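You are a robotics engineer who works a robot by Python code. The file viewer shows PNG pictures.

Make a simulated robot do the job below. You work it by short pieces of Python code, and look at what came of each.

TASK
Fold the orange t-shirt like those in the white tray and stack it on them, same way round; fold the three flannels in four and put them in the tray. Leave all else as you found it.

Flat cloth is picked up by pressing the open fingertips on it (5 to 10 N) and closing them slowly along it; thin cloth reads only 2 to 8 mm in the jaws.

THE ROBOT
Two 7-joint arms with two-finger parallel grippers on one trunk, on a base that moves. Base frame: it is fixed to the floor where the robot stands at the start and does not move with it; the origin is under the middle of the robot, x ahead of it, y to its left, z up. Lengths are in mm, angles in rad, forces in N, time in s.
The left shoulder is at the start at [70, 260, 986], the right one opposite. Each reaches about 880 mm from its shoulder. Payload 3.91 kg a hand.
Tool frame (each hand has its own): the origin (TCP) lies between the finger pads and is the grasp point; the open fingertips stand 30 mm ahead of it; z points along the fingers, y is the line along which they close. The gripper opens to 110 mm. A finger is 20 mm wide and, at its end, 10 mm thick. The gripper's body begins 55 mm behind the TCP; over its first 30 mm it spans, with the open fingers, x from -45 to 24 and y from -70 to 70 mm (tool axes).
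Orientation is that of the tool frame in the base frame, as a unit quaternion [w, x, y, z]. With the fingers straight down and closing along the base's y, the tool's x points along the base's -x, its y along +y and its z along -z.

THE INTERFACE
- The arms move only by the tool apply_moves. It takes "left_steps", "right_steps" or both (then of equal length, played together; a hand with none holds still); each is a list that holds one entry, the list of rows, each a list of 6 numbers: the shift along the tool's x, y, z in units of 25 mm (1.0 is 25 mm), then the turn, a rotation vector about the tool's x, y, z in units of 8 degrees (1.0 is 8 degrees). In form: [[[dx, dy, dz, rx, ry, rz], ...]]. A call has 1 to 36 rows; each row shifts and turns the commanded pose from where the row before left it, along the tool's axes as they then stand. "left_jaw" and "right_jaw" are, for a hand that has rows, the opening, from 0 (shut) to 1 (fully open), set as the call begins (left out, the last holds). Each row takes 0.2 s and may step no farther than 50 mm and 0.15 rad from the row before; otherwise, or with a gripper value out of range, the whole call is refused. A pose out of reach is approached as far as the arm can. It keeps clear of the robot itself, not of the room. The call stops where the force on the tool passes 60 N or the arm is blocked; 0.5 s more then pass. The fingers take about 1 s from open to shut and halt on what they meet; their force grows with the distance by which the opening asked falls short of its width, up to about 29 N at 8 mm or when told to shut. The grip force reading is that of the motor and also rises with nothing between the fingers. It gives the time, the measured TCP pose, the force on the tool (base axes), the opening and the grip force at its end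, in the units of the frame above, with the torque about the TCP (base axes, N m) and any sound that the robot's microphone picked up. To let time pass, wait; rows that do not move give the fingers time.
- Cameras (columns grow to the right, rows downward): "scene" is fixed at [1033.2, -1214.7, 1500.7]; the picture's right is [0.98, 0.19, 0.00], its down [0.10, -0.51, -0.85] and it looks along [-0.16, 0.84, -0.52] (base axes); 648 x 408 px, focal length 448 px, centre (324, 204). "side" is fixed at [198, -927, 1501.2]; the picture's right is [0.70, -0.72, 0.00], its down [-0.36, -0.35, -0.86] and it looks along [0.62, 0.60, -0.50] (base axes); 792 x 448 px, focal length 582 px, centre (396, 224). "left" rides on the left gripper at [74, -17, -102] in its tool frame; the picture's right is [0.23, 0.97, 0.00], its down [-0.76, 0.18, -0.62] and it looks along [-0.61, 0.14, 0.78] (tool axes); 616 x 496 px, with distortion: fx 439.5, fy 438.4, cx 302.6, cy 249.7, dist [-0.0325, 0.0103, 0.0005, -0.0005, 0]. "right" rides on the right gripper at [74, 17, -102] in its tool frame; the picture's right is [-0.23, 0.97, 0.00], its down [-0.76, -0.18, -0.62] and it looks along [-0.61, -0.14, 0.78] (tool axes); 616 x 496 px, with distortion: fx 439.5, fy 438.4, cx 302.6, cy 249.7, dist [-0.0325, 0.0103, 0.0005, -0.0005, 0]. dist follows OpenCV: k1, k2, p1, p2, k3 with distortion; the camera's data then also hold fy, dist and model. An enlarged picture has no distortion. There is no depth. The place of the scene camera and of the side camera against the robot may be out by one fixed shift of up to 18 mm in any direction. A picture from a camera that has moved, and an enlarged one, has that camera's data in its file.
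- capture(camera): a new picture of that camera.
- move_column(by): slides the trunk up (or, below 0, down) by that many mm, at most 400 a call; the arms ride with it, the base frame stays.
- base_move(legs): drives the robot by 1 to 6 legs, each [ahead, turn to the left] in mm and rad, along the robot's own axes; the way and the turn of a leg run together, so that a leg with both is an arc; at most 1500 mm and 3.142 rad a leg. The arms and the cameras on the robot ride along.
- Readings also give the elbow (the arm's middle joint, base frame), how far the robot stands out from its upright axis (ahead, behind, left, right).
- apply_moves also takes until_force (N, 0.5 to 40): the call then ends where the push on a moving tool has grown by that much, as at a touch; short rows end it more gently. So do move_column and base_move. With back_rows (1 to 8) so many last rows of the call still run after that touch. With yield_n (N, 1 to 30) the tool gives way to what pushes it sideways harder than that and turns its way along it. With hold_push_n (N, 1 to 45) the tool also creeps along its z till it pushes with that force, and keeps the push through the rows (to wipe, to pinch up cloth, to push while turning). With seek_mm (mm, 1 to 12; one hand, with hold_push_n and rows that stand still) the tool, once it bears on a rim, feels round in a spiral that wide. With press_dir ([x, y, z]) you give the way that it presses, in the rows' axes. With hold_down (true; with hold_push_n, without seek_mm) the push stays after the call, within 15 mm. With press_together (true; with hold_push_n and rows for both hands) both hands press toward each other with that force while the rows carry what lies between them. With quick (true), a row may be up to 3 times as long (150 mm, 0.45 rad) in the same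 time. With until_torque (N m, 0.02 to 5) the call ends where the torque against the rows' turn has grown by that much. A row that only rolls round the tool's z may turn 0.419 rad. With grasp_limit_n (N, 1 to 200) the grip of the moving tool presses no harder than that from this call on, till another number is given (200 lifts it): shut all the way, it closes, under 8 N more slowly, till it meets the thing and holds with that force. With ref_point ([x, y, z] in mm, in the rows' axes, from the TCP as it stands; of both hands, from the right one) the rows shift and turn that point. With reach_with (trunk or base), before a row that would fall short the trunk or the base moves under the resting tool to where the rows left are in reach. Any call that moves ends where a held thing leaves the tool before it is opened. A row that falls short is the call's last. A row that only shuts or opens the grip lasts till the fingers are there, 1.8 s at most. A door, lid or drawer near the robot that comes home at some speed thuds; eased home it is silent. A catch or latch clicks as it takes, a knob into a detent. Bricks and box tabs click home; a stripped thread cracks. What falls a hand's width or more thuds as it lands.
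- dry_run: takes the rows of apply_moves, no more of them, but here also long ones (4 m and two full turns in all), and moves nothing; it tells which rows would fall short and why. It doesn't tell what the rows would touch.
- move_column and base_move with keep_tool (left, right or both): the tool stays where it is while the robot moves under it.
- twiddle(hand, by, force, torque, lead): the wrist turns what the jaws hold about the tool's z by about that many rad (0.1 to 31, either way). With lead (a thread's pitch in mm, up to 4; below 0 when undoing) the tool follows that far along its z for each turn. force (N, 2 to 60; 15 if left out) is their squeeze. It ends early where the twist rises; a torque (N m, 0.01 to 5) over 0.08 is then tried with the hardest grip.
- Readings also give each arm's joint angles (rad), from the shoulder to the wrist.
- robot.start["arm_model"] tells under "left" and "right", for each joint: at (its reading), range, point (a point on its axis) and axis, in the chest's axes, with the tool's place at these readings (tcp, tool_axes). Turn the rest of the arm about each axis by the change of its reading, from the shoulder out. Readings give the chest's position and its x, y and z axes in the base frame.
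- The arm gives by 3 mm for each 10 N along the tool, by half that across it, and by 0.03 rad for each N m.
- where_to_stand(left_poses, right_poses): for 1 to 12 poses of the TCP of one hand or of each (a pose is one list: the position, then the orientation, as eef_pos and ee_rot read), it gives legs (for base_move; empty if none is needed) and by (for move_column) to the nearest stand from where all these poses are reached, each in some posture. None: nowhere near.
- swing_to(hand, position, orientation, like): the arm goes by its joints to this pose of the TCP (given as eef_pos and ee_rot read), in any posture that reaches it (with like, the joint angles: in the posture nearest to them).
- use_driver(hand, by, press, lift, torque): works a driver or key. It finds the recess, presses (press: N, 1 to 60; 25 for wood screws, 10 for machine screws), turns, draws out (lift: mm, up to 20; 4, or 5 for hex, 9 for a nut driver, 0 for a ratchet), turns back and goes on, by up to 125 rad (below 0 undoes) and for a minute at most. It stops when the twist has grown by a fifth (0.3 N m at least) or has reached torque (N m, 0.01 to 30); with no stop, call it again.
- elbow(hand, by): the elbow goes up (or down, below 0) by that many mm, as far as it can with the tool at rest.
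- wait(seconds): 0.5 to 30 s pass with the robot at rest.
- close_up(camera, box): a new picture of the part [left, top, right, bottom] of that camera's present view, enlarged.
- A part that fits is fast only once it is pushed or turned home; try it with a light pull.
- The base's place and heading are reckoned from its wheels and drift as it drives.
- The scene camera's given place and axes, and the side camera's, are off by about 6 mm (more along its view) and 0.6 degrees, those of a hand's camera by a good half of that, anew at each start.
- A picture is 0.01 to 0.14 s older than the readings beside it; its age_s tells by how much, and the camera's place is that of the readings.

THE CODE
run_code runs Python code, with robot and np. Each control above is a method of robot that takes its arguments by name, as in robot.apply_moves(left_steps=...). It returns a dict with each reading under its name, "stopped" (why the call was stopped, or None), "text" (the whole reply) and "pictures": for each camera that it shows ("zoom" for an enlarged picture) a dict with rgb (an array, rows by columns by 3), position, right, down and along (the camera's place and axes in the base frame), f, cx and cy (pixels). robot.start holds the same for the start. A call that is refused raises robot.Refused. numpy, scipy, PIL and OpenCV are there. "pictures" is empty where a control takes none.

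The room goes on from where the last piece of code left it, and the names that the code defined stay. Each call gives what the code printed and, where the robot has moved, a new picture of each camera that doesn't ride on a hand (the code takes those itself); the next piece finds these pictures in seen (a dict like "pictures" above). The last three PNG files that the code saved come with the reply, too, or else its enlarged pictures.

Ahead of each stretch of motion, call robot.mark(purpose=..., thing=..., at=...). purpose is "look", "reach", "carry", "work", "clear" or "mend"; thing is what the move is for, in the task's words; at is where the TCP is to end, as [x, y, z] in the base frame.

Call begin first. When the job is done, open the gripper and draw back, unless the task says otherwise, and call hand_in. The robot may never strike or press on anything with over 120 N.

Request:
begin()

```text
The code runs in /workdir/runs/start0.
time_s: 0.0
left_eef_pos: [453.0, -64.1, 1122.1]
left_ee_rot: [0.001, -0.001, 1.0, 0.001]
left_ft_force: [0.0, 0.0, 0.0]
left_moment: [0.0, 0.0, 0.0]
left_gripper_width: 109.9
left_grip_force: 0.1
left_joint angles: [2.773, -0.304, -2.365, 1.187, -0.565, 1.47, -2.882]
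left_elbow: [218.0, 126.0, 1309.0]
right_eef_pos: [427.8, -460.7, 1037.3]
right_ee_rot: [0.0, 0.0, 1.0, 0.0]
right_ft_force: [0.0, 0.0, 0.0]
right_moment: [0.0, 0.0, 0.0]
right_gripper_width: 109.9
right_grip_force: 0.0
right_joint angles: [-0.244, 2.508, 0.367, 1.7, -1.379, 0.883, 2.093]
right_elbow: [174.0, -475.0, 1281.0]
trunk travel left (down, up): [-496.0, 444.0]
robot x, y, heading: [-5.5, -0.7, 0.002]
stands out: [500.0, 280.0, 330.0, 560.0]
chest position: [0.1, -0.3, 985.9]
chest axes: [[1.0, 0.0, -0.0001], [0.0, 1.0, 0.0003], [0.0001, -0.0003, 1.0]]
at 0 s; pictures: scene, side
```

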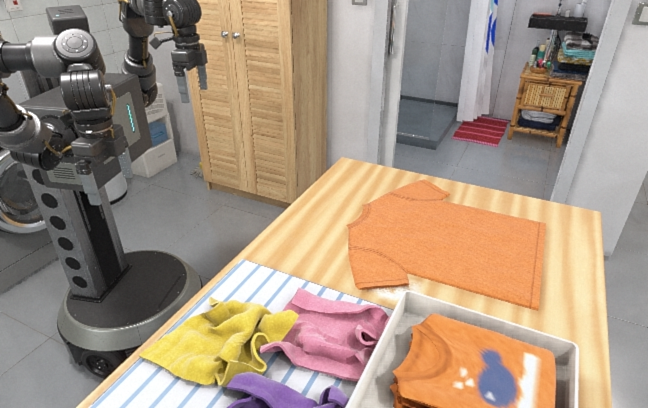

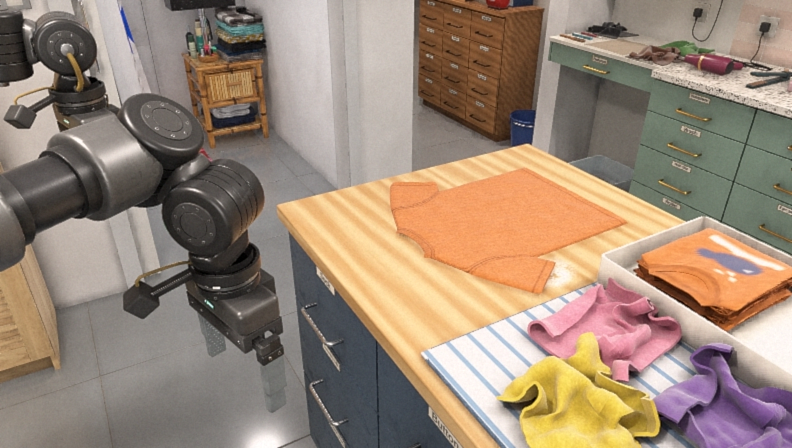

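```python
import numpy as np, cv2
from PIL import Image
print(robot.start.keys())
print({k:(v if k!='rgb' else v.shape) for k,v in robot.start['pictures']['scene'].items()})
print({k:(v if k!='rgb' else v.shape) for k,v in robot.start['pictures']['side'].items()})
print(robot.start['arm_model'])
a=robot.close_up(camera='scene',box=[324,160,648,408])
b=robot.close_up(camera='side',box=[560,180,792,380])
c=robot.close_up(camera='side',box=[370,130,650,310])
for k in (a,b,c):
    print({kk:(v if kk!='rgb' else v.shape) for kk,v in k['pictures']['zoom'].items()})
```

```text
dict_keys(['stopped', 'text', 'time_s', 'left_eef_pos', 'left_ee_rot', 'left_ft_force', 'left_moment', 'left_gripper_width', 'left_grip_force', 'left_joint angles', 'left_elbow', 'right_eef_pos', 'right_ee_rot', 'right_ft_force', 'right_moment', 'right_gripper_width', 'right_grip_force', 'right_joint angles', 'right_elbow', 'trunk travel left (down, up)', 'robot x, y, heading', 'stands out', 'chest position', 'chest axes', 'pictures', 'arm_model'])
{'position': array([ 1033.2, -1214.7,  1500.7]), 'right': array([0.9819, 0.1894, 0.    ]), 'down': array([ 0.0987, -0.5118, -0.8534]), 'along': array([-0.1616,  0.8379, -0.5213]), 'f': 448.2, 'cx': 324.0, 'cy': 204.0, 'age_s': 0.095, 'rgb': (408, 648, 3)}
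{'position': array([ 198. , -927. , 1501.2]), 'right': array([ 0.6989, -0.7152,  0.    ]), 'down': array([-0.3599, -0.3517, -0.8642]), 'along': array([ 0.6181,  0.6039, -0.5032]), 'f': 581.9, 'cx': 396.0, 'cy': 224.0, 'age_s': 0.113, 'rgb': (448, 792, 3)}
{'left': {'at': [2.7742, -0.30386, -2.36579, 1.18665, -0.56496, 1.46957, -2.88224], 'range': [[-1.15192, 2.96706], [-0.40143, 2.56563], [-2.56563, 2.56563], [0.03491, 2.51327], [-1.46608, 1.46608], [-2.00713, 2.00713], [-3.00197, 3.00197]], 'point': [[69.9, 188.0, 0.0], [69.9, 260.4, 0.0], [108.8, 226.5, 101.1], [217.9, 126.6, 323.0], [377.8, -44.1, 334.1], [452.4, -63.7, 326.4], [452.5, -63.7, 271.4]], 'axis': [[0.0, -1.0, 0.0003], [-0.9333, 0.0001, 0.3591], [-0.3427, 0.299, -0.8906], [0.7303, 0.6811, -0.0524], [-0.0963, 0.0267, -0.995], [0.2548, 0.967, 0.0013], [-0.0015, -0.001, 1.0]], 'slides': [False, False, False, False, False, False, False], 'tcp': [452.7, -63.5, 136.4], 'tool_axes': [[-1.0, -0.0018, -0.0015], [-0.0018, 1.0, 0.001], [0.0015, 0.001, -1.0]]}, 'right': {'at': [-0.24487, 2.50734, 0.36565, 1.70013, -1.37916, 0.88261, 2.09248], 'range': [[-1.15192, 2.96706], [-0.40143, 2.56563], [-2.56563, 2.56563], [0.03491, 2.51327], [-1.46608, 1.46608], [-2.00713, 2.00713], [-3.00197, 3.00197]], 'point': [[69.9, -187.5, 0.1], [69.9, -259.9, 0.1], [92.0, -327.1, 88.9], [173.4, -475.1, 295.3], [397.7, -408.2, 291.1], [427.6, -460.1, 241.8], [427.6, -460.1, 186.8]], 'axis': [[0.0, -1.0, 0.0003], [-0.9702, 0.0001, 0.2423], [0.1952, -0.5923, 0.7817], [-0.2128, 0.7524, 0.6233], [0.317, -0.5502, 0.7725], [0.8667, 0.4988, -0.0005], [-0.0003, -0.0004, -1.0]], 'slides': [False, False, False, False, False, False, False], 'tcp': [427.5, -460.1, 51.8], 'tool_axes': [[-1.0, -0.0005, 0.0003], [-0.0005, 1.0, -0.0004], [-0.0003, -0.0004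, -1.0]]}}
{'position': array([ 1033.2, -1214.7,  1500.7]), 'right': array([0.9819, 0.1894, 0.    ]), 'down': array([ 0.0987, -0.5118, -0.8534]), 'along': array([-0.1616,  0.8379, -0.5213]), 'f': 737.4, 'cx': 115.0, 'cy': 72.4, 'age_s': 0.095, 'rgb': (408, 648, 3)}
{'position': array([ 198. , -927. , 1501.2]), 'right': array([ 0.6989, -0.7152,  0.    ]), 'down': array([-0.3599, -0.3517, -0.8642]), 'along': array([ 0.6181,  0.6039, -0.5032]), 'f': 1303.5, 'cx': -95.0, 'cy': 98.6, 'age_s': 0.113, 'rgb': (448, 792, 3)}
{'position': array([ 198. , -927. , 1501.2]), 'right': array([ 0.6989, -0.7152,  0.    ]), 'down': array([-0.3599, -0.3517, -0.8642]), 'along': array([ 0.6181,  0.6039, -0.5032]), 'f': 1448.4, 'cx': 112.3, 'cy': 234.0, 'age_s': 0.113, 'rgb': (448, 792, 3)}
at 0 s; pictures: 002_zoom.png, 003_zoom.png, 004_zoom.png
```

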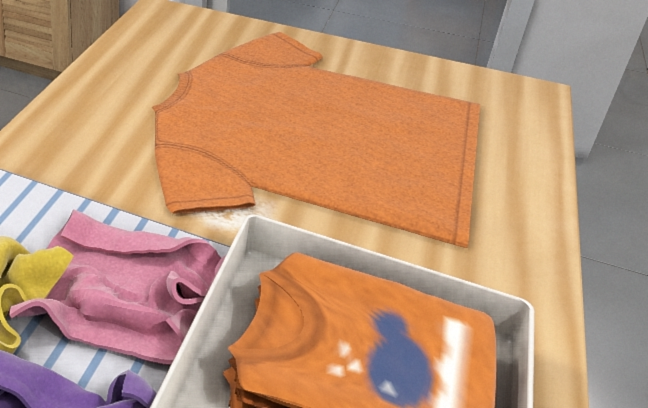

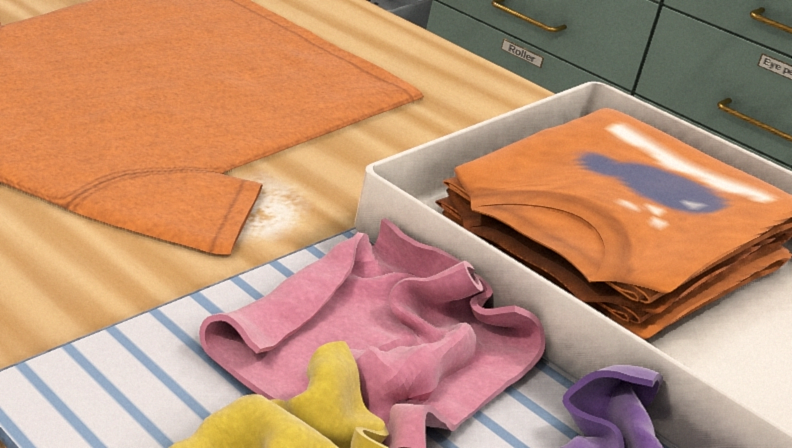

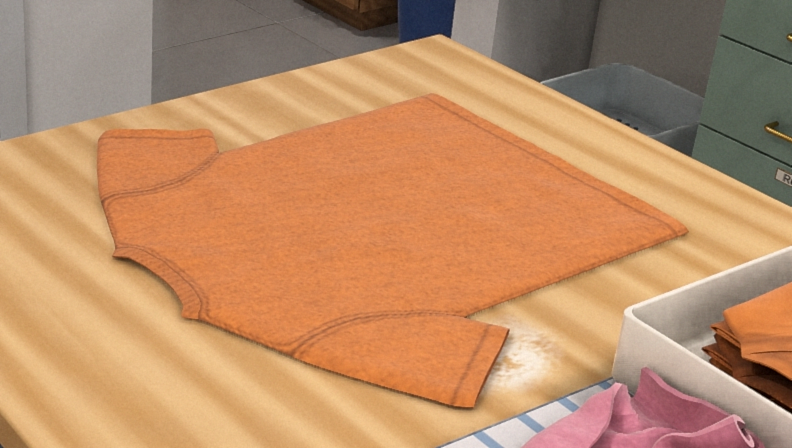

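```python
S0=robot.start['pictures']['scene']; D0=robot.start['pictures']['side']
def ray(c,u,v):
    d=np.array(c['along'])+np.array(c['right'])*(u-c['cx'])/c['f']+np.array(c['down'])*(v-c['cy'])/c.get('fy',c['f'])
    return np.array(c['position'],float), d/np.linalg.norm(d)
def tri(*obs):
    A=np.zeros((3,3));b=np.zeros(3);R=[]
    for c,u,v in obs:
        o,d=ray(c,u,v);M=np.eye(3)-np.outer(d,d);A+=M;b+=M@o;R.append((o,M))
    p=np.linalg.solve(A,b)
    return p,[round(float(np.linalg.norm(M@(p-o))),1) for o,M in R]
def onz(c,u,v,z):
    o,d=ray(c,u,v);return o+d*(z-o[2])/d[2]
A=a['pictures']['zoom'];B=b['pictures']['zoom'];C=c['pictures']['zoom']
for n,o in dict(hemL=((A,480,103),(C,433,94)),hemR=((A,469,247),(C,688,232)),slvR1=((A,168,213),(C,473,408)),slvR2=((A,255,204),(C,508,328)),slvL1=((A,279,33),(C,103,130)),slvL2=((A,321,56),(C,211,129)),tabFL=((A,570,86),(C,440,35)),tabNL=((S0,341,157),(D0,277,206)),trayNL=((A,250,216),(B,369,167)),trayFL=((A,531,303),(B,594,83)),towel=((S0,246,260),(D0,422,353)),colR=((A,153,108),(C,185,318)),colL=((A,179,74),(C,113,255))).items():
    p,e=tri(*o);print(n,p.round(1),e)
```

```text
hemL [1393.8 -215.3  884.2] [4.6, 4.6]
hemR [1317.8 -525.   877.7] [4.0, 4.0]
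slvR1 [ 967.3 -532.1  879.2] [1.7, 1.7]
slvR2 [1071.8 -497.2  880.8] [1.8, 1.8]
slvL1 [1100.2  -32.6  879.8] [1.0, 1.0]
slvL2 [1168.1 -112.3  885.1] [1.6, 1.6]
tabFL [1548.2 -123.7  876.4] [4.0, 4.0]
tabNL [838.9  76.6 876.7] [3.3, 3.3]
trayNL [1063.3 -588.8  942.5] [1.1, 1.1]
trayFL [1331.6 -662.   940.8] [3.5, 3.5]
towel [ 713.9 -478.5  874. ] [2.2, 2.2]
colR [ 915.1 -305.   876. ] [2.4, 2.4]
colL [ 942.3 -200.1  876.8] [1.6, 1.6]
at 0 s; pictures: none, as the robot has not moved
```

```python
def proj(c,P):
    P=np.asarray(P,float)-np.array(c['position'])
    x=P@np.array(c['right']);y=P@np.array(c['down']);z=P@np.array(c['along'])
    x=x/z;y=y/z
    if 'dist' in c and c['dist'] is not None:
        k1,k2,p1,p2,k3=c['dist'];r2=x*x+y*y;k=1+k1*r2+k2*r2*r2+k3*r2**3
        x,y=x*k+2*p1*x*y+p2*(r2+2*x*x), y*k+p1*(r2+2*y*y)+2*p2*x*y
    u=c['cx']+c['f']*x;v=c['cy']+c.get('fy',c['f'])*y
    return np.where(z>0,u,-1e4),np.where(z>0,v,-1e4)
def topdown(c,z,xr,yr,s=1.0,grid=100,label=True):
    # image up=+x, left=+y
    xs=np.arange(xr[1],xr[0],-1/s);ys=np.arange(yr[1],yr[0],-1/s)
    X,Y=np.meshgrid(xs,ys,indexing='ij')
    u,v=proj(c,np.stack([X,Y,np.full_like(X,z)],-1))
    im=cv2.remap(np.ascontiguousarray(c['rgb']),u.astype(np.float32),v.astype(np.float32),cv2.INTER_CUBIC)
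    if grid:
        ov=im.copy()
        for x in range(int(np.ceil(xr[0]/grid))*grid,int(xr[1]),grid):
            r=int((xr[1]-x)*s);cv2.line(ov,(0,r),(im.shape[1],r),(0,255,255),1)
        for y in range(int(np.ceil(yr[0]/grid))*grid,int(yr[1]),grid):
            r=int((yr[1]-y)*s);cv2.line(ov,(r,0),(r,im.shape[0]),(0,255,255),1)
        im=cv2.addWeighted(im,0.65,ov,0.35,0)
        for x in range(int(np.ceil(xr[0]/grid))*grid,int(xr[1]),grid):
            r=int((xr[1]-x)*s);cv2.putText(im,str(x),(2,r-2),0,0.4,(255,255,255),1)
        for y in range(int(np.ceil(yr[0]/grid))*grid,int(yr[1]),grid):
            r=int((yr[1]-y)*s);cv2.putText(im,str(y),(r+2,12),0,0.4,(255,255,255),1)
    return im
def save(im,n): Image.fromarray(im).save(n)
save(topdown(S0,877,(450,1650),(-1300,200),0.7),'t1.png')
save(topdown(D0,877,(450,1650),(-1300,200),0.7),'t2.png')
```

```text
at 0 s; pictures: t1.png, t2.png
```

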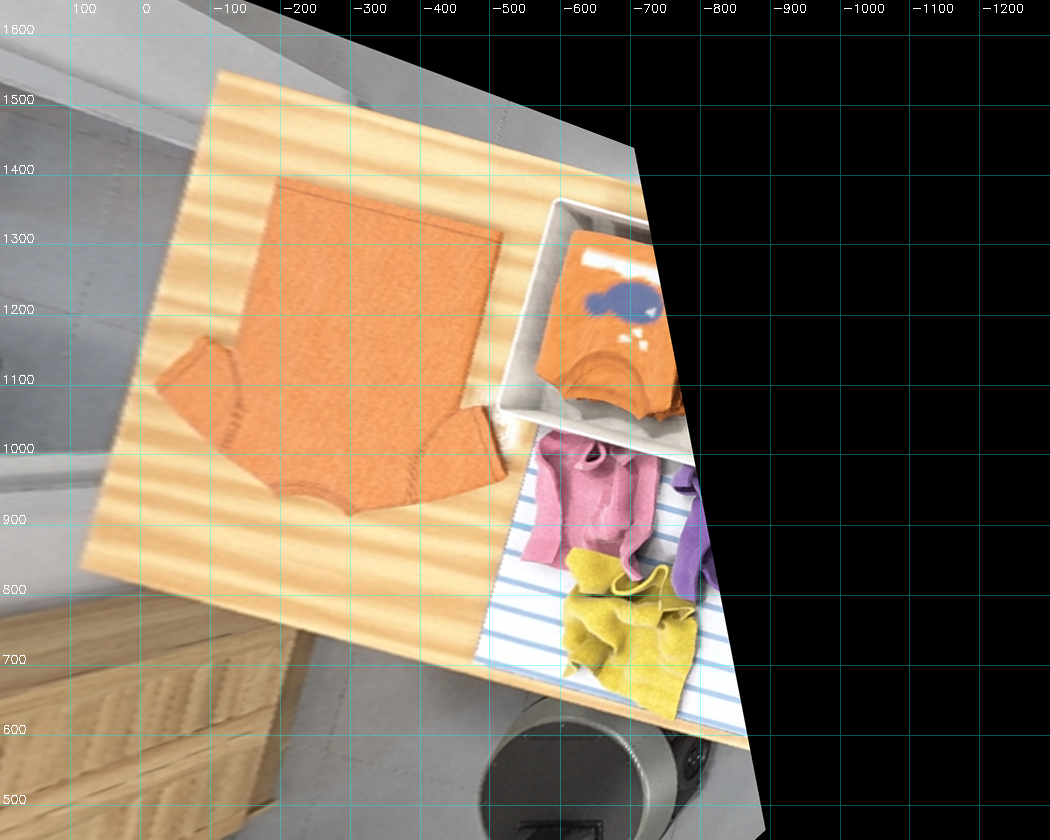

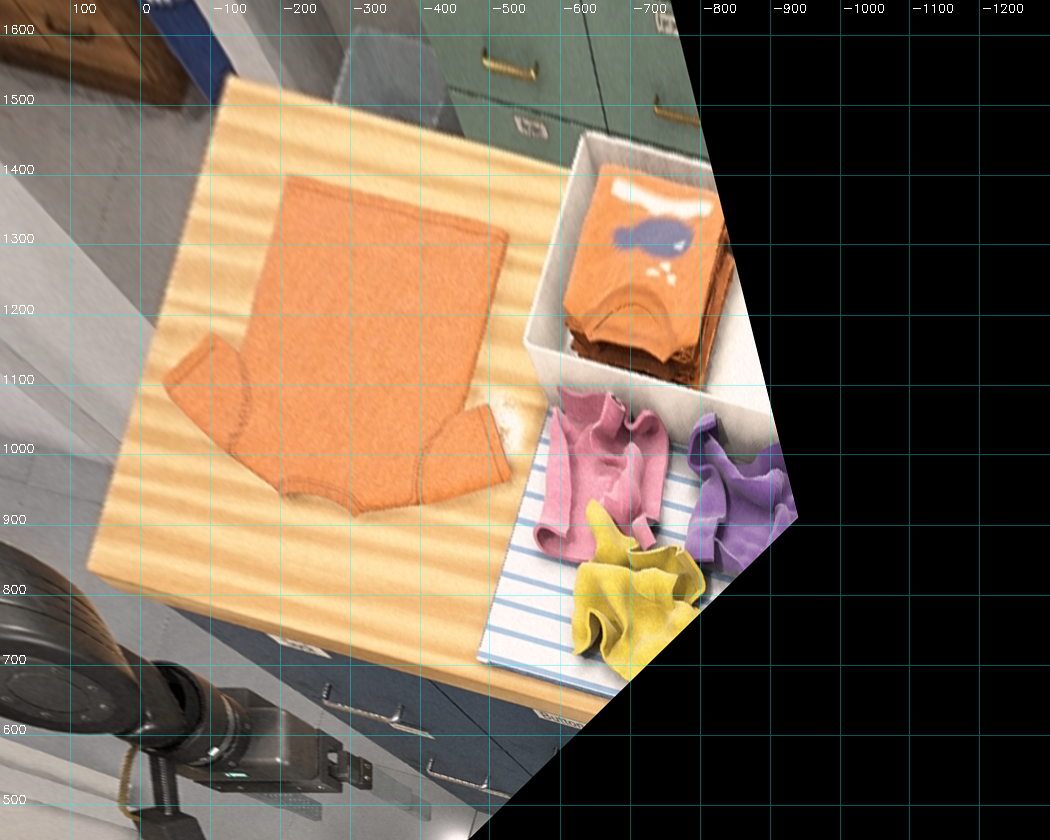

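```python
l=robot.capture(camera='left');r=robot.capture(camera='right')
print({k:(v if k!='rgb' else v.shape) for k,v in l['pictures']['left'].items()})
save(np.hstack([l['pictures']['left']['rgb'],r['pictures']['right']['rgb']]),'h.png')
z1=robot.close_up(camera='side',box=[620,215,792,340])['pictures']['zoom']
z2=robot.close_up(camera='scene',box=[380,295,580,408])['pictures']['zoom']
save(z1['rgb'],'z1.png');save(z2['rgb'],'z2.png')
```

```text
{'position': array([ 379.1,  -81.9, 1223.7]), 'right': array([-0.2296,  0.9733,  0.0017]), 'down': array([0.7603, 0.1783, 0.6245]), 'along': array([ 0.6076,  0.1447, -0.781 ]), 'f': 439.5, 'cx': 302.6, 'cy': 249.7, 'fy': 438.4, 'dist': array([-0.0325,  0.0103,  0.0005, -0.0005,  0.    ]), 'model': 'radial', 'age_s': 0.033, 'rgb': (496, 616, 3)}
at 0 s; pictures: h.png, z1.png, z2.png
```

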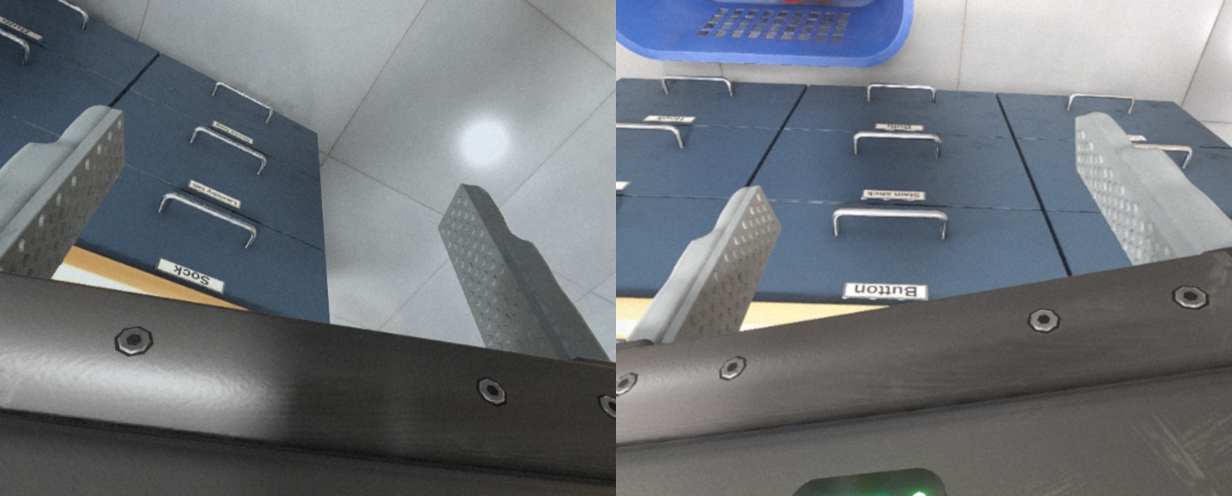

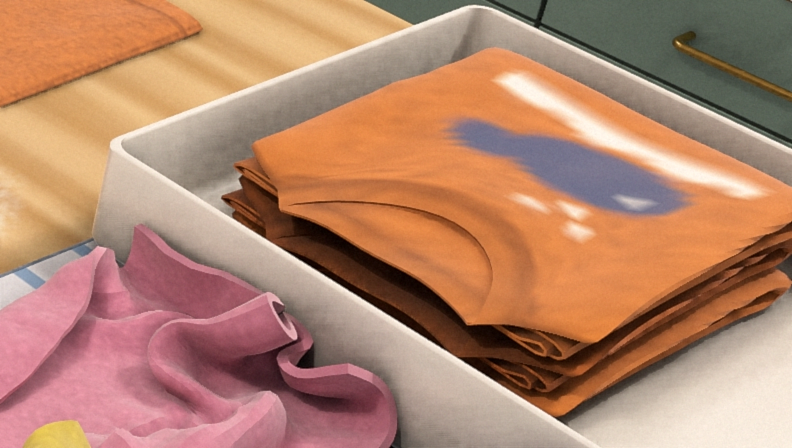

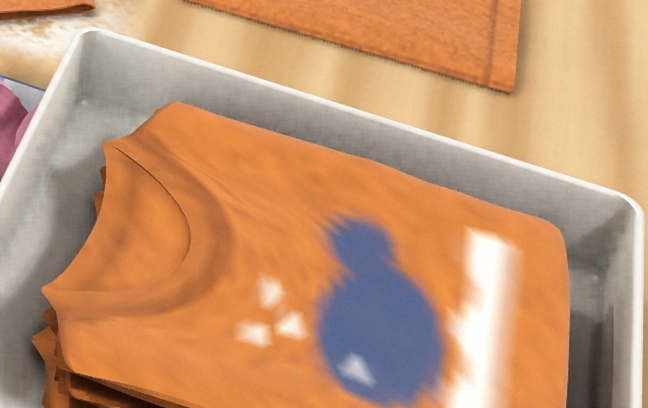

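```python
L0=l['pictures']['left'];R0=r['pictures']['right']
save(np.hstack([topdown(R0,0,(0,1200),(-1300,100),0.5),topdown(L0,0,(0,1200),(-700,700),0.5)]),'t1.png')
def undist(c,u,v):
    if 'dist' in c and c['dist'] is not None:
        K=np.array([[c['f'],0,c['cx']],[0,c.get('fy',c['f']),c['cy']],[0,0,1]])
        x,y=cv2.undistortPoints(np.array([[[u,v]]],float),K,np.array(c['dist'],float))[0,0]
        return x,y
    return (u-c['cx'])/c['f'],(v-c['cy'])/c.get('fy',c['f'])
def ray(c,u,v):
    x,y=undist(c,u,v)
    d=np.array(c['along'])+np.array(c['right'])*x+np.array(c['down'])*y
    return np.array(c['position'],float), d/np.linalg.norm(d)
for n,o in dict(colL=((z1,280,208),(z2,105,143)),colR=((z1,470,324),(z2,43,289)),shL=((z1,254,143),(z2,172,102)),shR=((z1,596,343),(z2,72,372)),farL=((z1,495,48),(z2,560,225)),trNL=((z1,114,143),(z2,84,30)),trFL=((z1,476,6),(z2,640,203)),dot=((z1,634,204),(z2,357,372))).items():
    p,e=tri(*o);print(n,p.round(1),e)
for uv in [(0,40),(30,60),(250,65),(290,40),(297,0)]:
    print(uv,onz(R0,*uv,0).round(),onz(R0,*uv,150).round(),onz(R0,*uv,250).round())
print(onz(R0,0,78,0),onz(R0,560,101,0),onz(L0,317,132,0),onz(L0,160,53,0))
```

```text
colL [1076.7 -666.3  935.6] [2.3, 2.3]
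colR [1050.6 -762.4  934.6] [2.8, 2.8]
shL [1110.1 -637.2  942.8] [1.9, 1.9]
shR [1065.3 -807.6  940.6] [2.6, 2.6]
farL [1290.  -686.5  942.8] [3.5, 3.5]
trNL [1063.  -588.4  941.8] [1.2, 1.2]
trFL [1332.7 -662.3  940.8] [2.9, 2.9]
dot [1185.9 -785.9  942.3] [2.8, 2.8]
(0, 40) [  435. -1216.     0.] [  424. -1114.   150.] [  417. -1046.   250.]
(30, 60) [  494. -1172.     0.] [  475. -1076.   150.] [  463. -1012.   250.]
(250, 65) [ 634. -642.    0.] [ 597. -616.  150.] [ 572. -598.  250.]
(290, 40) [ 600. -530.    0.] [ 567. -519.  150.] [ 546. -511.  250.]
(297, 0) [ 519. -494.    0.] [ 498. -487.  150.] [ 483. -483.  250.]
[  514.45585359 -1273.50611307     0.        ] [902.13458013 128.57920462   0.        ] [888.86048072  84.05050825   0.        ] [ 768.01995317 -374.66907453    0.        ]
at 0 s; pictures: t1.png
```

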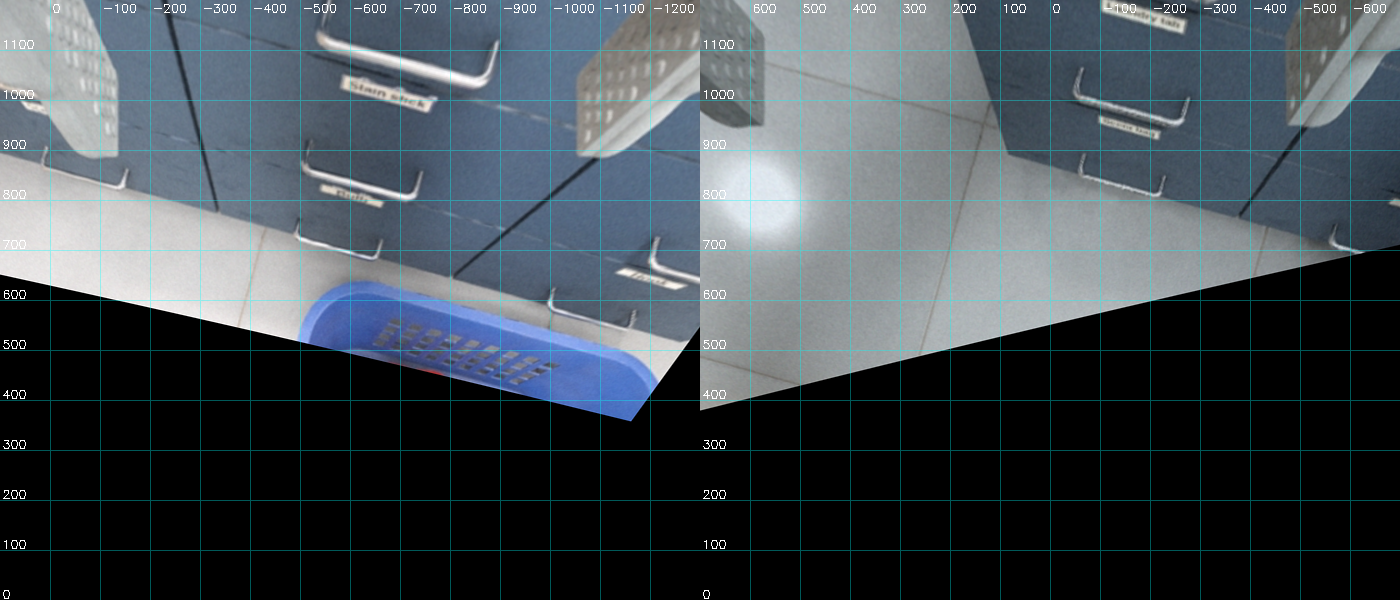

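```python
TH=np.radians(-15.4)
RT=np.array([[np.cos(TH),-np.sin(TH),0],[np.sin(TH),np.cos(TH),0],[0,0,1]])  # table->base
def B2T(p): return np.asarray(p,float)@RT
def T2B(p): return np.asarray(p,float)@RT.T
def camT(c):
    d=dict(c)
    for k in ('position','right','down','along'): d[k]=B2T(c[k])
    return d
save(np.hstack([topdown(camT(S0),0,(-600,2800),(-1200,2000),0.22,grid=200),topdown(camT(D0),0,(-600,2800),(-1200,2000),0.22,grid=200)]),'t1.png')
save(cv2.resize(S0['rgb'],None,fx=2,fy=2,interpolation=cv2.INTER_CUBIC),'s.png')
z=robot.close_up(camera='scene',box=[0,100,260,400])['pictures']['zoom'];save(z['rgb'],'z1.png')
for uv in [(57,325),(203,285),(130,345),(150,252)]:
    print(uv,onz(S0,*uv,200).round(),onz(S0,*uv,250).round())
```

```text
(57, 325) [-212. -199.  200.] [-165. -238.  250.]
(203, 285) [246. 122. 200.] [276.  71. 250.]
(130, 345) [ 118. -235.  200.] [ 153. -273.  250.]
(150, 252) [-97. 292. 200.] [-53. 234. 250.]
at 0 s; pictures: t1.png, s.png, z1.png
```

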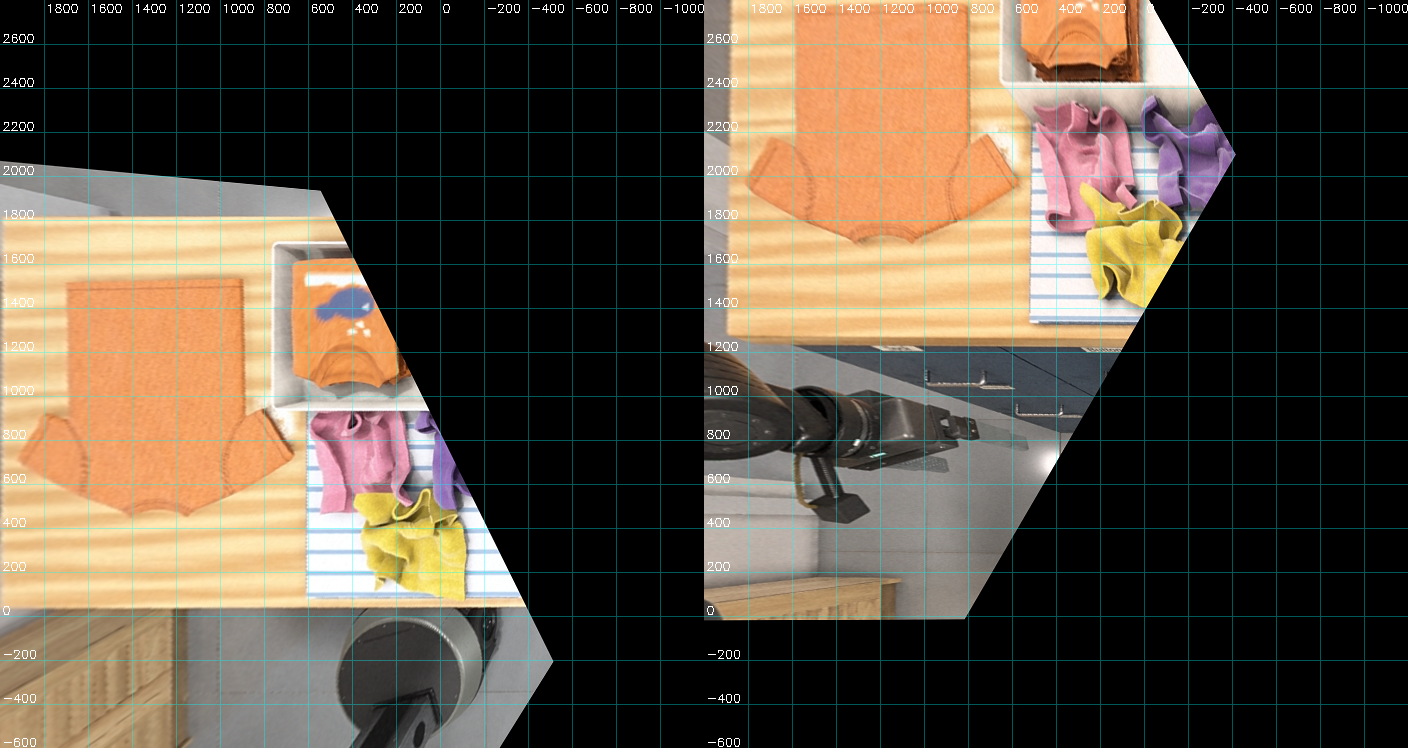

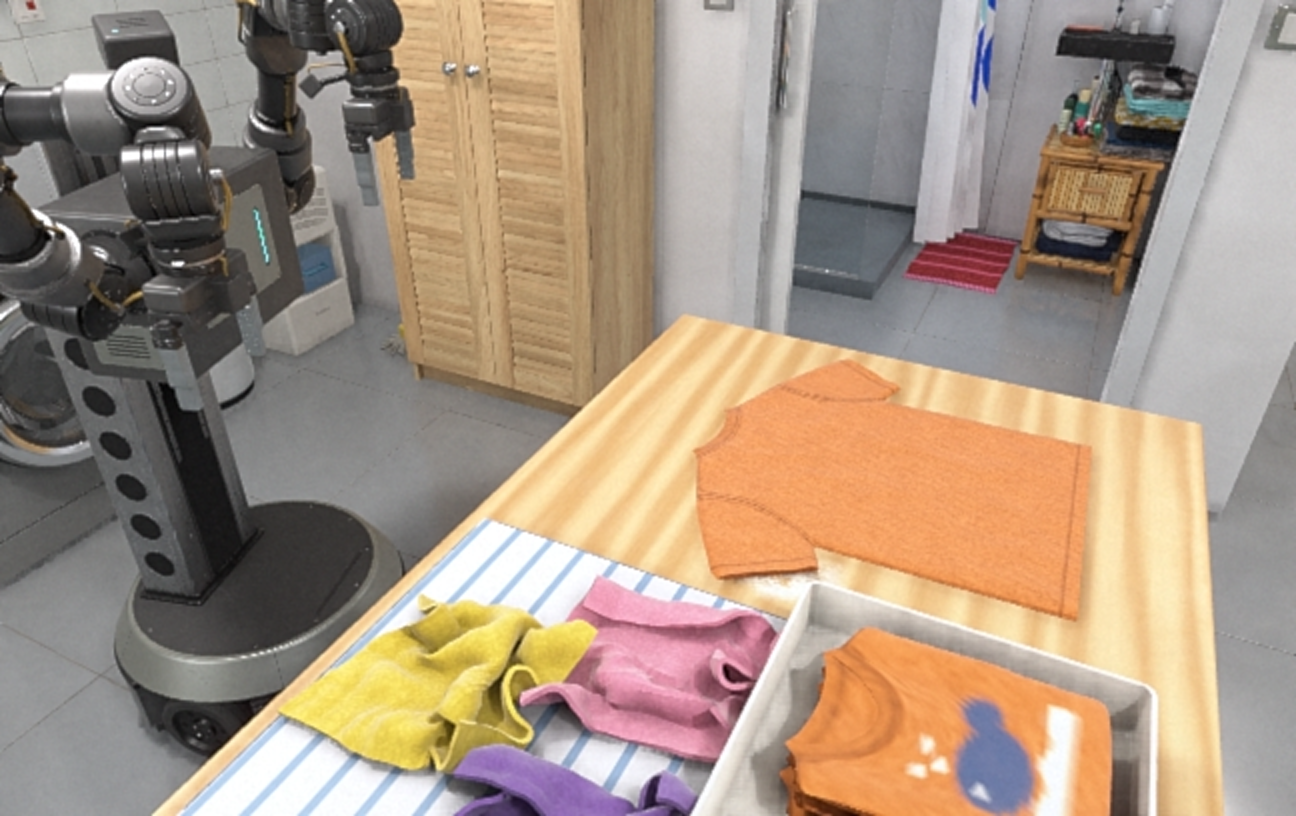

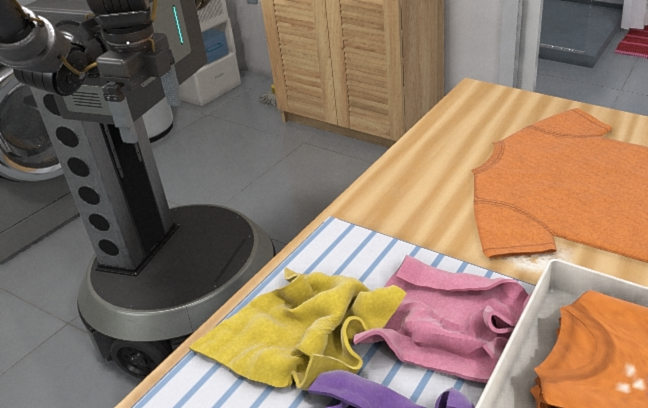

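```python
import time
from scipy.spatial.transform import Rotation as Rot
from scipy.optimize import least_squares
AM=robot.start['arm_model']
def rotm(ax,a):
    x,y,z=ax;K=np.array([[0,-z,y],[z,0,-x],[-y,x,0]]);return np.eye(3)+np.sin(a)*K+(1-np.cos(a))*K@K
def fk(h,q):
    m=AM[h];R=np.eye(3);t=np.zeros(3);pts=[]
    for i in range(7):
        p=np.array(m['point'][i]);ax=np.array(m['axis'][i]);ax=ax/np.linalg.norm(ax)
        pts.append(R@p+t)
        Ri=rotm(ax,q[i]-m['at'][i]);t=R@(p-Ri@p)+t;R=R@Ri
    return R@np.array(m['tcp'])+t, R@np.array(m['tool_axes']).T, np.array(pts)
def ik(h,p,R,q0=None,n=1):
    m=AM[h];lo,hi=np.array(m['range']).T;lo=lo+0.03;hi=hi-0.03
    best=None;rng=np.random.default_rng(0)
    for k in range(n):
        s=np.clip(m['at'] if q0 is None else q0,lo+1e-3,hi-1e-3) if k==0 else rng.uniform(lo,hi)
        def f(q):
            a,b,_=fk(h,q);return np.r_[a-p,200*Rot.from_matrix(b@R.T).as_rotvec(),0.3*(q-s)]
        r_=least_squares(f,s,bounds=(lo,hi),max_nfev=60)
        e=np.linalg.norm(r_.fun[:6])
        if best is None or e<best[0]: best=(e,r_.x)
        if e<1: break
    return best
def toolR(xdir,zdir=(0,0,-1)):
    z=np.array(zdir,float);z/=np.linalg.norm(z);x=np.array(xdir,float);x=x-z*(x@z);x/=np.linalg.norm(x)
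    return np.stack([x,np.cross(z,x),z],1)
for h,s in(('left',1),('right',-1)):
  for dz in (-350,-250,-190,-100):
    out=[]
    for d in (600,640,670,690,710):
        e,q=ik(h,np.array([70+d,s*200,dz]),toolR((0,s,0)),n=4);out.append(round(e,1))
    print(h,dz,out,q.round(2))
# walls and things on the floor, table axes
for n,c_,uv in [('wardrobe FL',S0,(208,190)),('wardrobe FR',S0,(290,207)),('door R',S0,(606,257)),('door L',S0,(390,168)),('side wall',D0,(345,185)),('ward side',D0,(62,378))]:
    print(n,B2T(onz(c_,*uv,0)).round())
```

```text
left -350 [np.float64(0.0), np.float64(0.0), np.float64(0.5), np.float64(14.8), np.float64(29.2)] [ 1.26 -0.08 -0.03  0.18  0.   -1.35 -1.49]
left -250 [np.float64(35.0), np.float64(0.8), np.float64(0.0), np.float64(3.2), np.float64(17.7)] [ 1.4  -0.08 -0.01  0.18  0.   -1.52 -1.49]
left -190 [np.float64(17.6), np.float64(0.0), np.float64(0.0), np.float64(1.4), np.float64(15.8)] [ 1.49 -0.08 -0.01  0.18  0.   -1.62 -1.49]
left -100 [np.float64(32.7), np.float64(0.0), np.float64(0.0), np.float64(5.6), np.float64(19.9)] [ 1.62 -0.08  0.    0.18  0.   -1.73 -1.49]
right -350 [np.float64(0.0), np.float64(0.0), np.float64(0.5), np.float64(14.8), np.float64(29.2)] [ 1.26 -0.08 -0.03  0.18 -0.   -1.34 -1.49]
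right -250 [np.float64(34.9), np.float64(0.8), np.float64(0.0), np.float64(3.3), np.float64(17.7)] [ 1.4  -0.08 -0.01  0.18 -0.   -1.52 -1.49]
right -190 [np.float64(17.5), np.float64(0.0), np.float64(0.0), np.float64(1.4), np.float64(15.8)] [ 1.49 -0.08 -0.01  0.18 -0.   -1.62 -1.49]
right -100 [np.float64(32.6), np.float64(0.0), np.float64(0.0), np.float64(5.6), np.float64(19.9)] [ 1.62 -0.08  0.    0.18 -0.   -1.73 -1.49]
wardrobe FL [-555. 1120.    0.]
wardrobe FR [  52. 1177.    0.]
door R [1832. 1488.    0.]
door L [ 441. 1979.    0.]
side wall [1708. 1922.    0.]
ward side [ 176. 1047.    0.]
at 0 s; pictures: none, as the robot has not moved
```

```python
zs=robot.close_up(camera='scene',box=[335,170,560,315])['pictures']['zoom']
zd=robot.close_up(camera='side',box=[380,155,640,302])['pictures']['zoom']
save(np.hstack([topdown(camT(zs),879,(920,1450),(-300,300),1.2,grid=50),topdown(camT(zd),879,(920,1450),(-300,300),1.2,grid=50)]),'t1.png')
def Rz(a): return rotm((0,0,1),a)
def chk(h,st,pT,RTool,n=12):
    X,Y,hd,cz=st;Rb=Rz(np.radians(hd))
    e,q=ik(h,Rb.T@(np.array(pT)-[X,Y,cz]),Rb.T@RTool,n=n)
    return round(float(e),1),q.round(1).tolist()
def sideR(t):  # closing along X, fingers leaning to -Y by t degrees
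    t=np.radians(t);return toolR((0,np.cos(t),-np.sin(t)),(0,-np.sin(t),-np.cos(t)))
for cz in (1150,1230):
  st=(1225,605,-80,cz);print(cz)
  for h,p,t in [('left',(1385,-146,905),15),('left',(1385,-30,915),45),('left',(1385,150,905),20),('left',(1385,35,915),-30),('right',(1082,-234,905),15),('right',(1082,60,915),50),('right',(1082,240,905),20),('right',(1082,90,1020),0),('right',(1082,-55,920),-25)]:
    R_=sideR(t);tip=np.array(p)-[0,0,28];print(h,p,t,chk(h,st,tip-30*R_[:,2],R_))
```

```text
1150
left (1385, -146, 905) 15 (0.0, [1.2, -0.3, -0.1, 0.5, 0.1, -1.5, 0.1])
left (1385, -30, 915) 45 (0.0, [1.6, 0.2, -1.8, 1.7, -1.1, -0.7, 2.8])
left (1385, 150, 905) 20 (0.0, [2.3, -0.1, -2.5, 2.2, -0.5, -0.2, -2.9])
left (1385, 35, 915) -30 (27.2, [1.4, -0.3, 0.0, 0.1, -0.0, -2.0, 0.2])
right (1082, -234, 905) 15 (0.0, [1.5, 0.1, -0.2, 0.1, -0.6, -1.2, 0.7])
right (1082, 60, 915) 50 (0.0, [1.4, 0.7, -2.2, 2.4, 1.0, -1.8, 1.2])
right (1082, 240, 905) 20 (59.6, [2.3, -0.0, -2.5, 2.5, -0.6, -0.2, -2.4])
right (1082, 90, 1020) 0 (11.8, [2.5, 0.3, -2.5, 2.0, -0.7, 0.5, -3.0])
right (1082, -55, 920) -25 (31.3, [1.8, -0.0, 2.5, 0.7, 1.4, 1.0, -1.9])
1230
left (1385, -146, 905) 15 (2.1, [1.3, -0.3, -0.1, 0.2, 0.0, -1.2, 0.2])
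left (1385, -30, 915) 45 (0.0, [1.4, 0.2, -1.8, 1.6, -0.9, -0.9, 2.6])
left (1385, 150, 905) 20 (0.0, [2.0, -0.1, -2.5, 2.1, -0.6, -0.4, -2.9])
left (1385, 35, 915) -30 (0.0, [1.3, -0.4, -0.2, 0.1, 0.5, -2.0, -0.3])
right (1082, -234, 905) 15 (0.0, [1.3, 0.0, 0.0, 0.2, 0.1, -1.2, 0.0])
right (1082, 60, 915) 50 (0.0, [1.3, 0.7, -2.3, 2.3, 0.9, -1.6, 1.4])
right (1082, 240, 905) 20 (36.7, [1.9, -0.0, -2.5, 2.5, -0.9, -0.6, -2.3])
right (1082, 90, 1020) 0 (9.8, [2.3, 0.3, -2.5, 2.1, -0.7, 0.3, -3.0])
right (1082, -55, 920) -25 (0.0, [1.3, 0.1, 0.4, 0.1, -0.9, -2.0, 1.0])
at 0 s; pictures: t1.png
```

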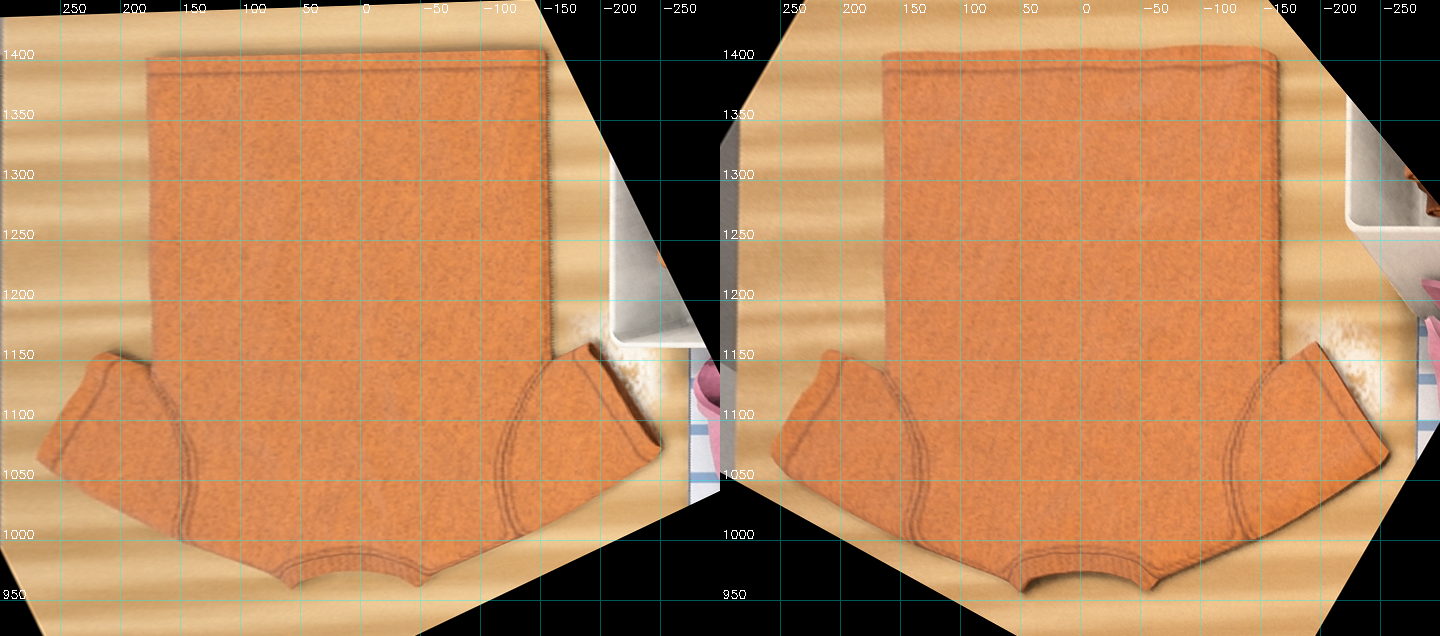

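```python
def pathchk(h,st,poses,q0=None,n=10):
    X,Y,hd,cz=st;Rb=Rz(np.radians(hd));q=q0;worst=0;ez=1e9;qs=[]
    for i,(p,R_) in enumerate(poses):
        e,q=ik(h,Rb.T@(np.array(p)-[X,Y,cz]),Rb.T@R_,q0=q,n=(n if q is None else 1))
        worst=max(worst,e);ez=min(ez,fk(h,q)[2][3][2]+cz);qs.append(q)
    return round(float(worst),1),int(ez),np.array(qs)
def arcposes(X,y0,y1,hh,t0,t1,n=8):
    out=[]
    for s in np.linspace(0,1,n):
        R_=sideR(t0+(t1-t0)*s);tip=np.array([X,y0+(y1-y0)*(1-np.cos(np.pi*s))/2,880+hh*np.sin(np.pi*s)+8*s])
        out.append((tip-30*R_[:,2],R_))
    return out
qd={'left':np.array([1.0,0,0,0.8,0,-1.6,0]),'right':np.array([1.0,0,0,0.8,0,-1.6,0])}
for cz in (1200,1260,1320,1400):
    st=(1225,605,-80,cz)
    print(cz,'far',pathchk('left',st,arcposes(1385,-146,-30,50,20,45),qd['left'])[:2],pathchk('right',st,arcposes(1082,-234,60,110,20,50),qd['right'])[:2],
      'near',pathchk('left',st,arcposes(1385,150,35,50,20,-25),qd['left'])[:2],pathchk('right',st,arcposes(1082,240,-55,110,10,-20),qd['right'])[:2])
```

```text
1200 far (0.0, 894) (5.3, 861) near (105.9, 846) (166.9, 921)
1260 far (0.0, 938) (0.1, 971) near (75.3, 902) (132.1, 920)
1320 far (8.3, 985) (5.6, 1008) near (42.1, 954) (101.1, 975)
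1400 far (34.4, 1068) (31.7, 1056) near (21.1, 1029) (57.4, 1020)
at 0 s; pictures: none, as the robot has not moved
```

```python
def fkv(h,Q):
    m=AM[h];N=len(Q);R=np.tile(np.eye(3),(N,1,1));t=np.zeros((N,3));el=None
    for i in range(7):
        p=np.array(m['point'][i]);ax=np.array(m['axis'][i]);ax=ax/np.linalg.norm(ax)
        if i==3: el=R@p+t
        x,y,z=ax;K=np.array([[0,-z,y],[z,0,-x],[-y,x,0]]);a=(Q[:,i]-m['at'][i])[:,None,None]
        Ri=np.eye(3)+np.sin(a)*K+(1-np.cos(a))*(K@K)
        t=np.einsum('nij,nj->ni',R,p-Ri@p)+t;R=R@Ri
    return R@np.array(m['tcp'])+t,R@np.array(m['tool_axes']).T,el
rng=np.random.default_rng(1);lo,hi=np.array(AM['right']['range']).T
keep=[]
t0=time.time()
for k in range(12):
    Q=rng.uniform(lo+.05,hi-.05,(500000,7));P,R_,E=fkv('right',Q)
    m=(R_[:,2,2]<-0.985)&(P[:,2]<-150)&(P[:,2]>-560)&(P[:,0]>100)
    keep.append(np.c_[Q[m],P[m],E[m]])
KP=np.vstack(keep);print(len(KP),time.time()-t0)
ims=[]
for z0 in (-200,-280,-360,-440,-520):
    im=np.full((500,300,3),255,np.uint8).transpose(1,0,2).copy()
    m=abs(KP[:,9]-z0)<40
    for row in KP[m]:
        ez=row[12]-row[9]
        col=(255,0,0) if ez<150 else ((0,160,0) if ez<330 else (0,0,255))
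        cv2.circle(im,(int(250-(row[8]+260)/3),int(290-row[7]/3)),1,col,-1)
    for x in range(0,900,100): cv2.line(im,(0,290-x//3),(500,290-x//3),(200,200,200),1)
    for y in range(-700,800,100): cv2.line(im,(250-y//3,0),(250-y//3,300),(200,200,200) if y else (0,0,0),1)
    cv2.putText(im,str(z0),(5,15),0,0.5,(0,0,0));ims.append(im)
save(np.vstack([np.hstack(ims[:3]),np.hstack(ims[3:]+[ims[0]*0])]),'t1.png')
print(np.array(AM['right']['range']).round(2).tolist())
print(fk('right',np.zeros(7)))
```

```text
10061 7.828644752502441
[[-1.15, 2.97], [-0.4, 2.57], [-2.57, 2.57], [0.03, 2.51], [-1.47, 1.47], [-2.01, 2.01], [-3.0, 3.0]]
(array([  69.91291662, -260.23709197, -877.93631526]), array([[-1.00000016e+00, -6.29995694e-05,  1.09939200e-04],
       [-6.31675766e-05,  1.00000011e+00, -4.35798572e-04],
       [-1.10111686e-04, -4.35955534e-04, -1.00000002e+00]]), array([[ 6.99000000e+01, -1.87500000e+02,  1.00000000e-01],
       [ 6.99052656e+01, -2.59900000e+02,  1.00647933e-01],
       [ 6.98523606e+01, -2.59996251e+02, -1.13432070e+02],
       [ 1.00901508e+02, -2.60047789e+02, -3.78322363e+02],
       [ 6.98802345e+01, -2.60101119e+02, -6.10359899e+02],
       [ 6.99406646e+01, -2.60183043e+02, -6.87936310e+02],
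       [ 6.99575512e+01, -2.60232285e+02, -7.42936286e+02]]))
at 0 s; pictures: t1.png
```

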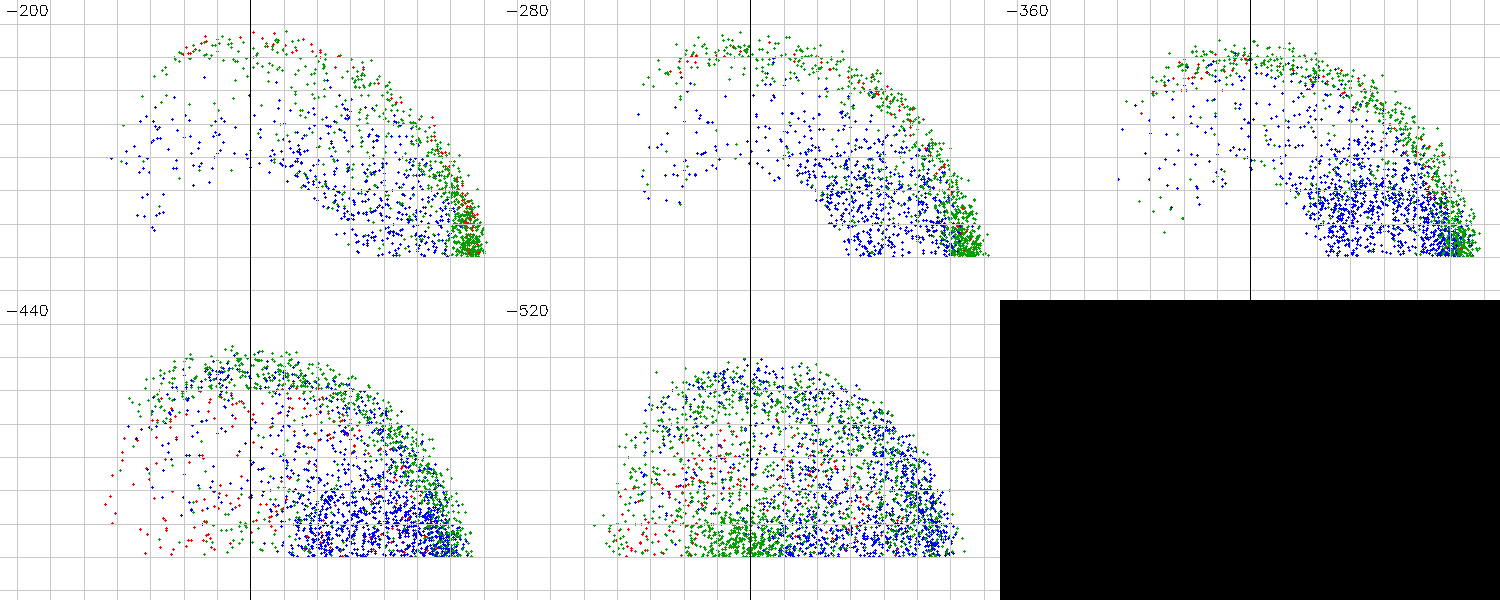

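```python
qu={'left':np.array([2.2,0.1,-2.3,1.3,-0.4,0.8,-2.6]),'right':np.array([2.2,0.1,2.3,1.3,0.4,0.8,2.6])}
for cz in (1130,1190,1250):
    st=(1225,605,-80,cz);st2=(1200,745,-80,cz)
    for h in ('left','right'):
        f=arcposes(1385,-146,-30,50,20,45) if h=='left' else arcposes(1082,-234,60,110,20,50)
        n_=arcposes(1385,150,35,50,20,-20) if h=='left' else arcposes(1082,240,-55,110,15,-20)
        a1=pathchk(h,st,f[::-1],qu[h]);a2=pathchk(h,st2,n_,qu[h])
        print(cz,h,a1[:2],a1[2][0].round(1),a1[2][-1].round(1),'|',a2[:2],a2[2][0].round(1),a2[2][-1].round(1))
```

```text
1130 left (89.1, 1251) [ 2.1 -0.1 -2.5  1.8 -0.6 -0.5 -3. ] [ 2.  -0.2 -2.5  1.2 -0.6  0.2 -3. ] | (131.9, 1172) [ 2.2 -0.1 -2.5  1.7 -0.6  0.1 -3. ] [ 1.8 -0.1 -2.5  0.6 -0.2  1.3 -3. ]
1130 right (146.5, 1254) [ 2.  -0.4  2.5  2.5  1.2 -1.2  2.7] [ 2.  -0.1  2.5  1.3  0.7  0.   3. ] | (172.9, 1083) [ 2.2 -0.4  2.5  2.4  0.9 -0.3  3. ] [ 1.5 -0.2  2.5  0.1 -1.2  2.   2.2]
1190 left (94.3, 1271) [ 2.  -0.2 -2.5  1.7 -0.7 -0.6 -3. ] [ 1.9 -0.2 -2.5  1.1 -0.6  0.1 -3. ] | (137.8, 1222) [ 2.  -0.1 -2.5  1.7 -0.6 -0.1 -3. ] [ 1.7 -0.1 -2.5  0.7 -0.3  1.1 -3. ]
1190 right (148.7, 1236) [ 1.8 -0.4  2.5  2.4  1.4 -1.4  2.5] [ 1.9 -0.1  2.5  1.3  0.7 -0.1  3. ] | (171.7, 1116) [ 2.1 -0.4  2.5  2.4  1.  -0.5  3. ] [ 1.4 -0.2  2.5  0.1 -1.3  2.   2.1]
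1250 left (102.1, 1288) [ 1.8 -0.2 -2.5  1.6 -0.7 -0.6 -3. ] [ 1.7 -0.2 -2.5  1.1 -0.6  0.1 -3. ] | (145.0, 1253) [ 1.9 -0.1 -2.5  1.6 -0.7 -0.2 -3. ] [ 1.6 -0.1 -2.5  0.7 -0.3  0.9 -3. ]
1250 right (153.1, 1233) [ 1.6 -0.4  2.5  2.3  1.4 -1.5  2.5] [ 1.8 -0.1  2.5  1.2  0.7 -0.1  3. ] | (171.7, 1151) [ 1.9 -0.4  2.5  2.3  1.  -0.6  3. ] [ 1.4 -0.2  2.5  0.1 -1.4  2.   2. ]
at 0 s; pictures: none, as the robot has not moved
```

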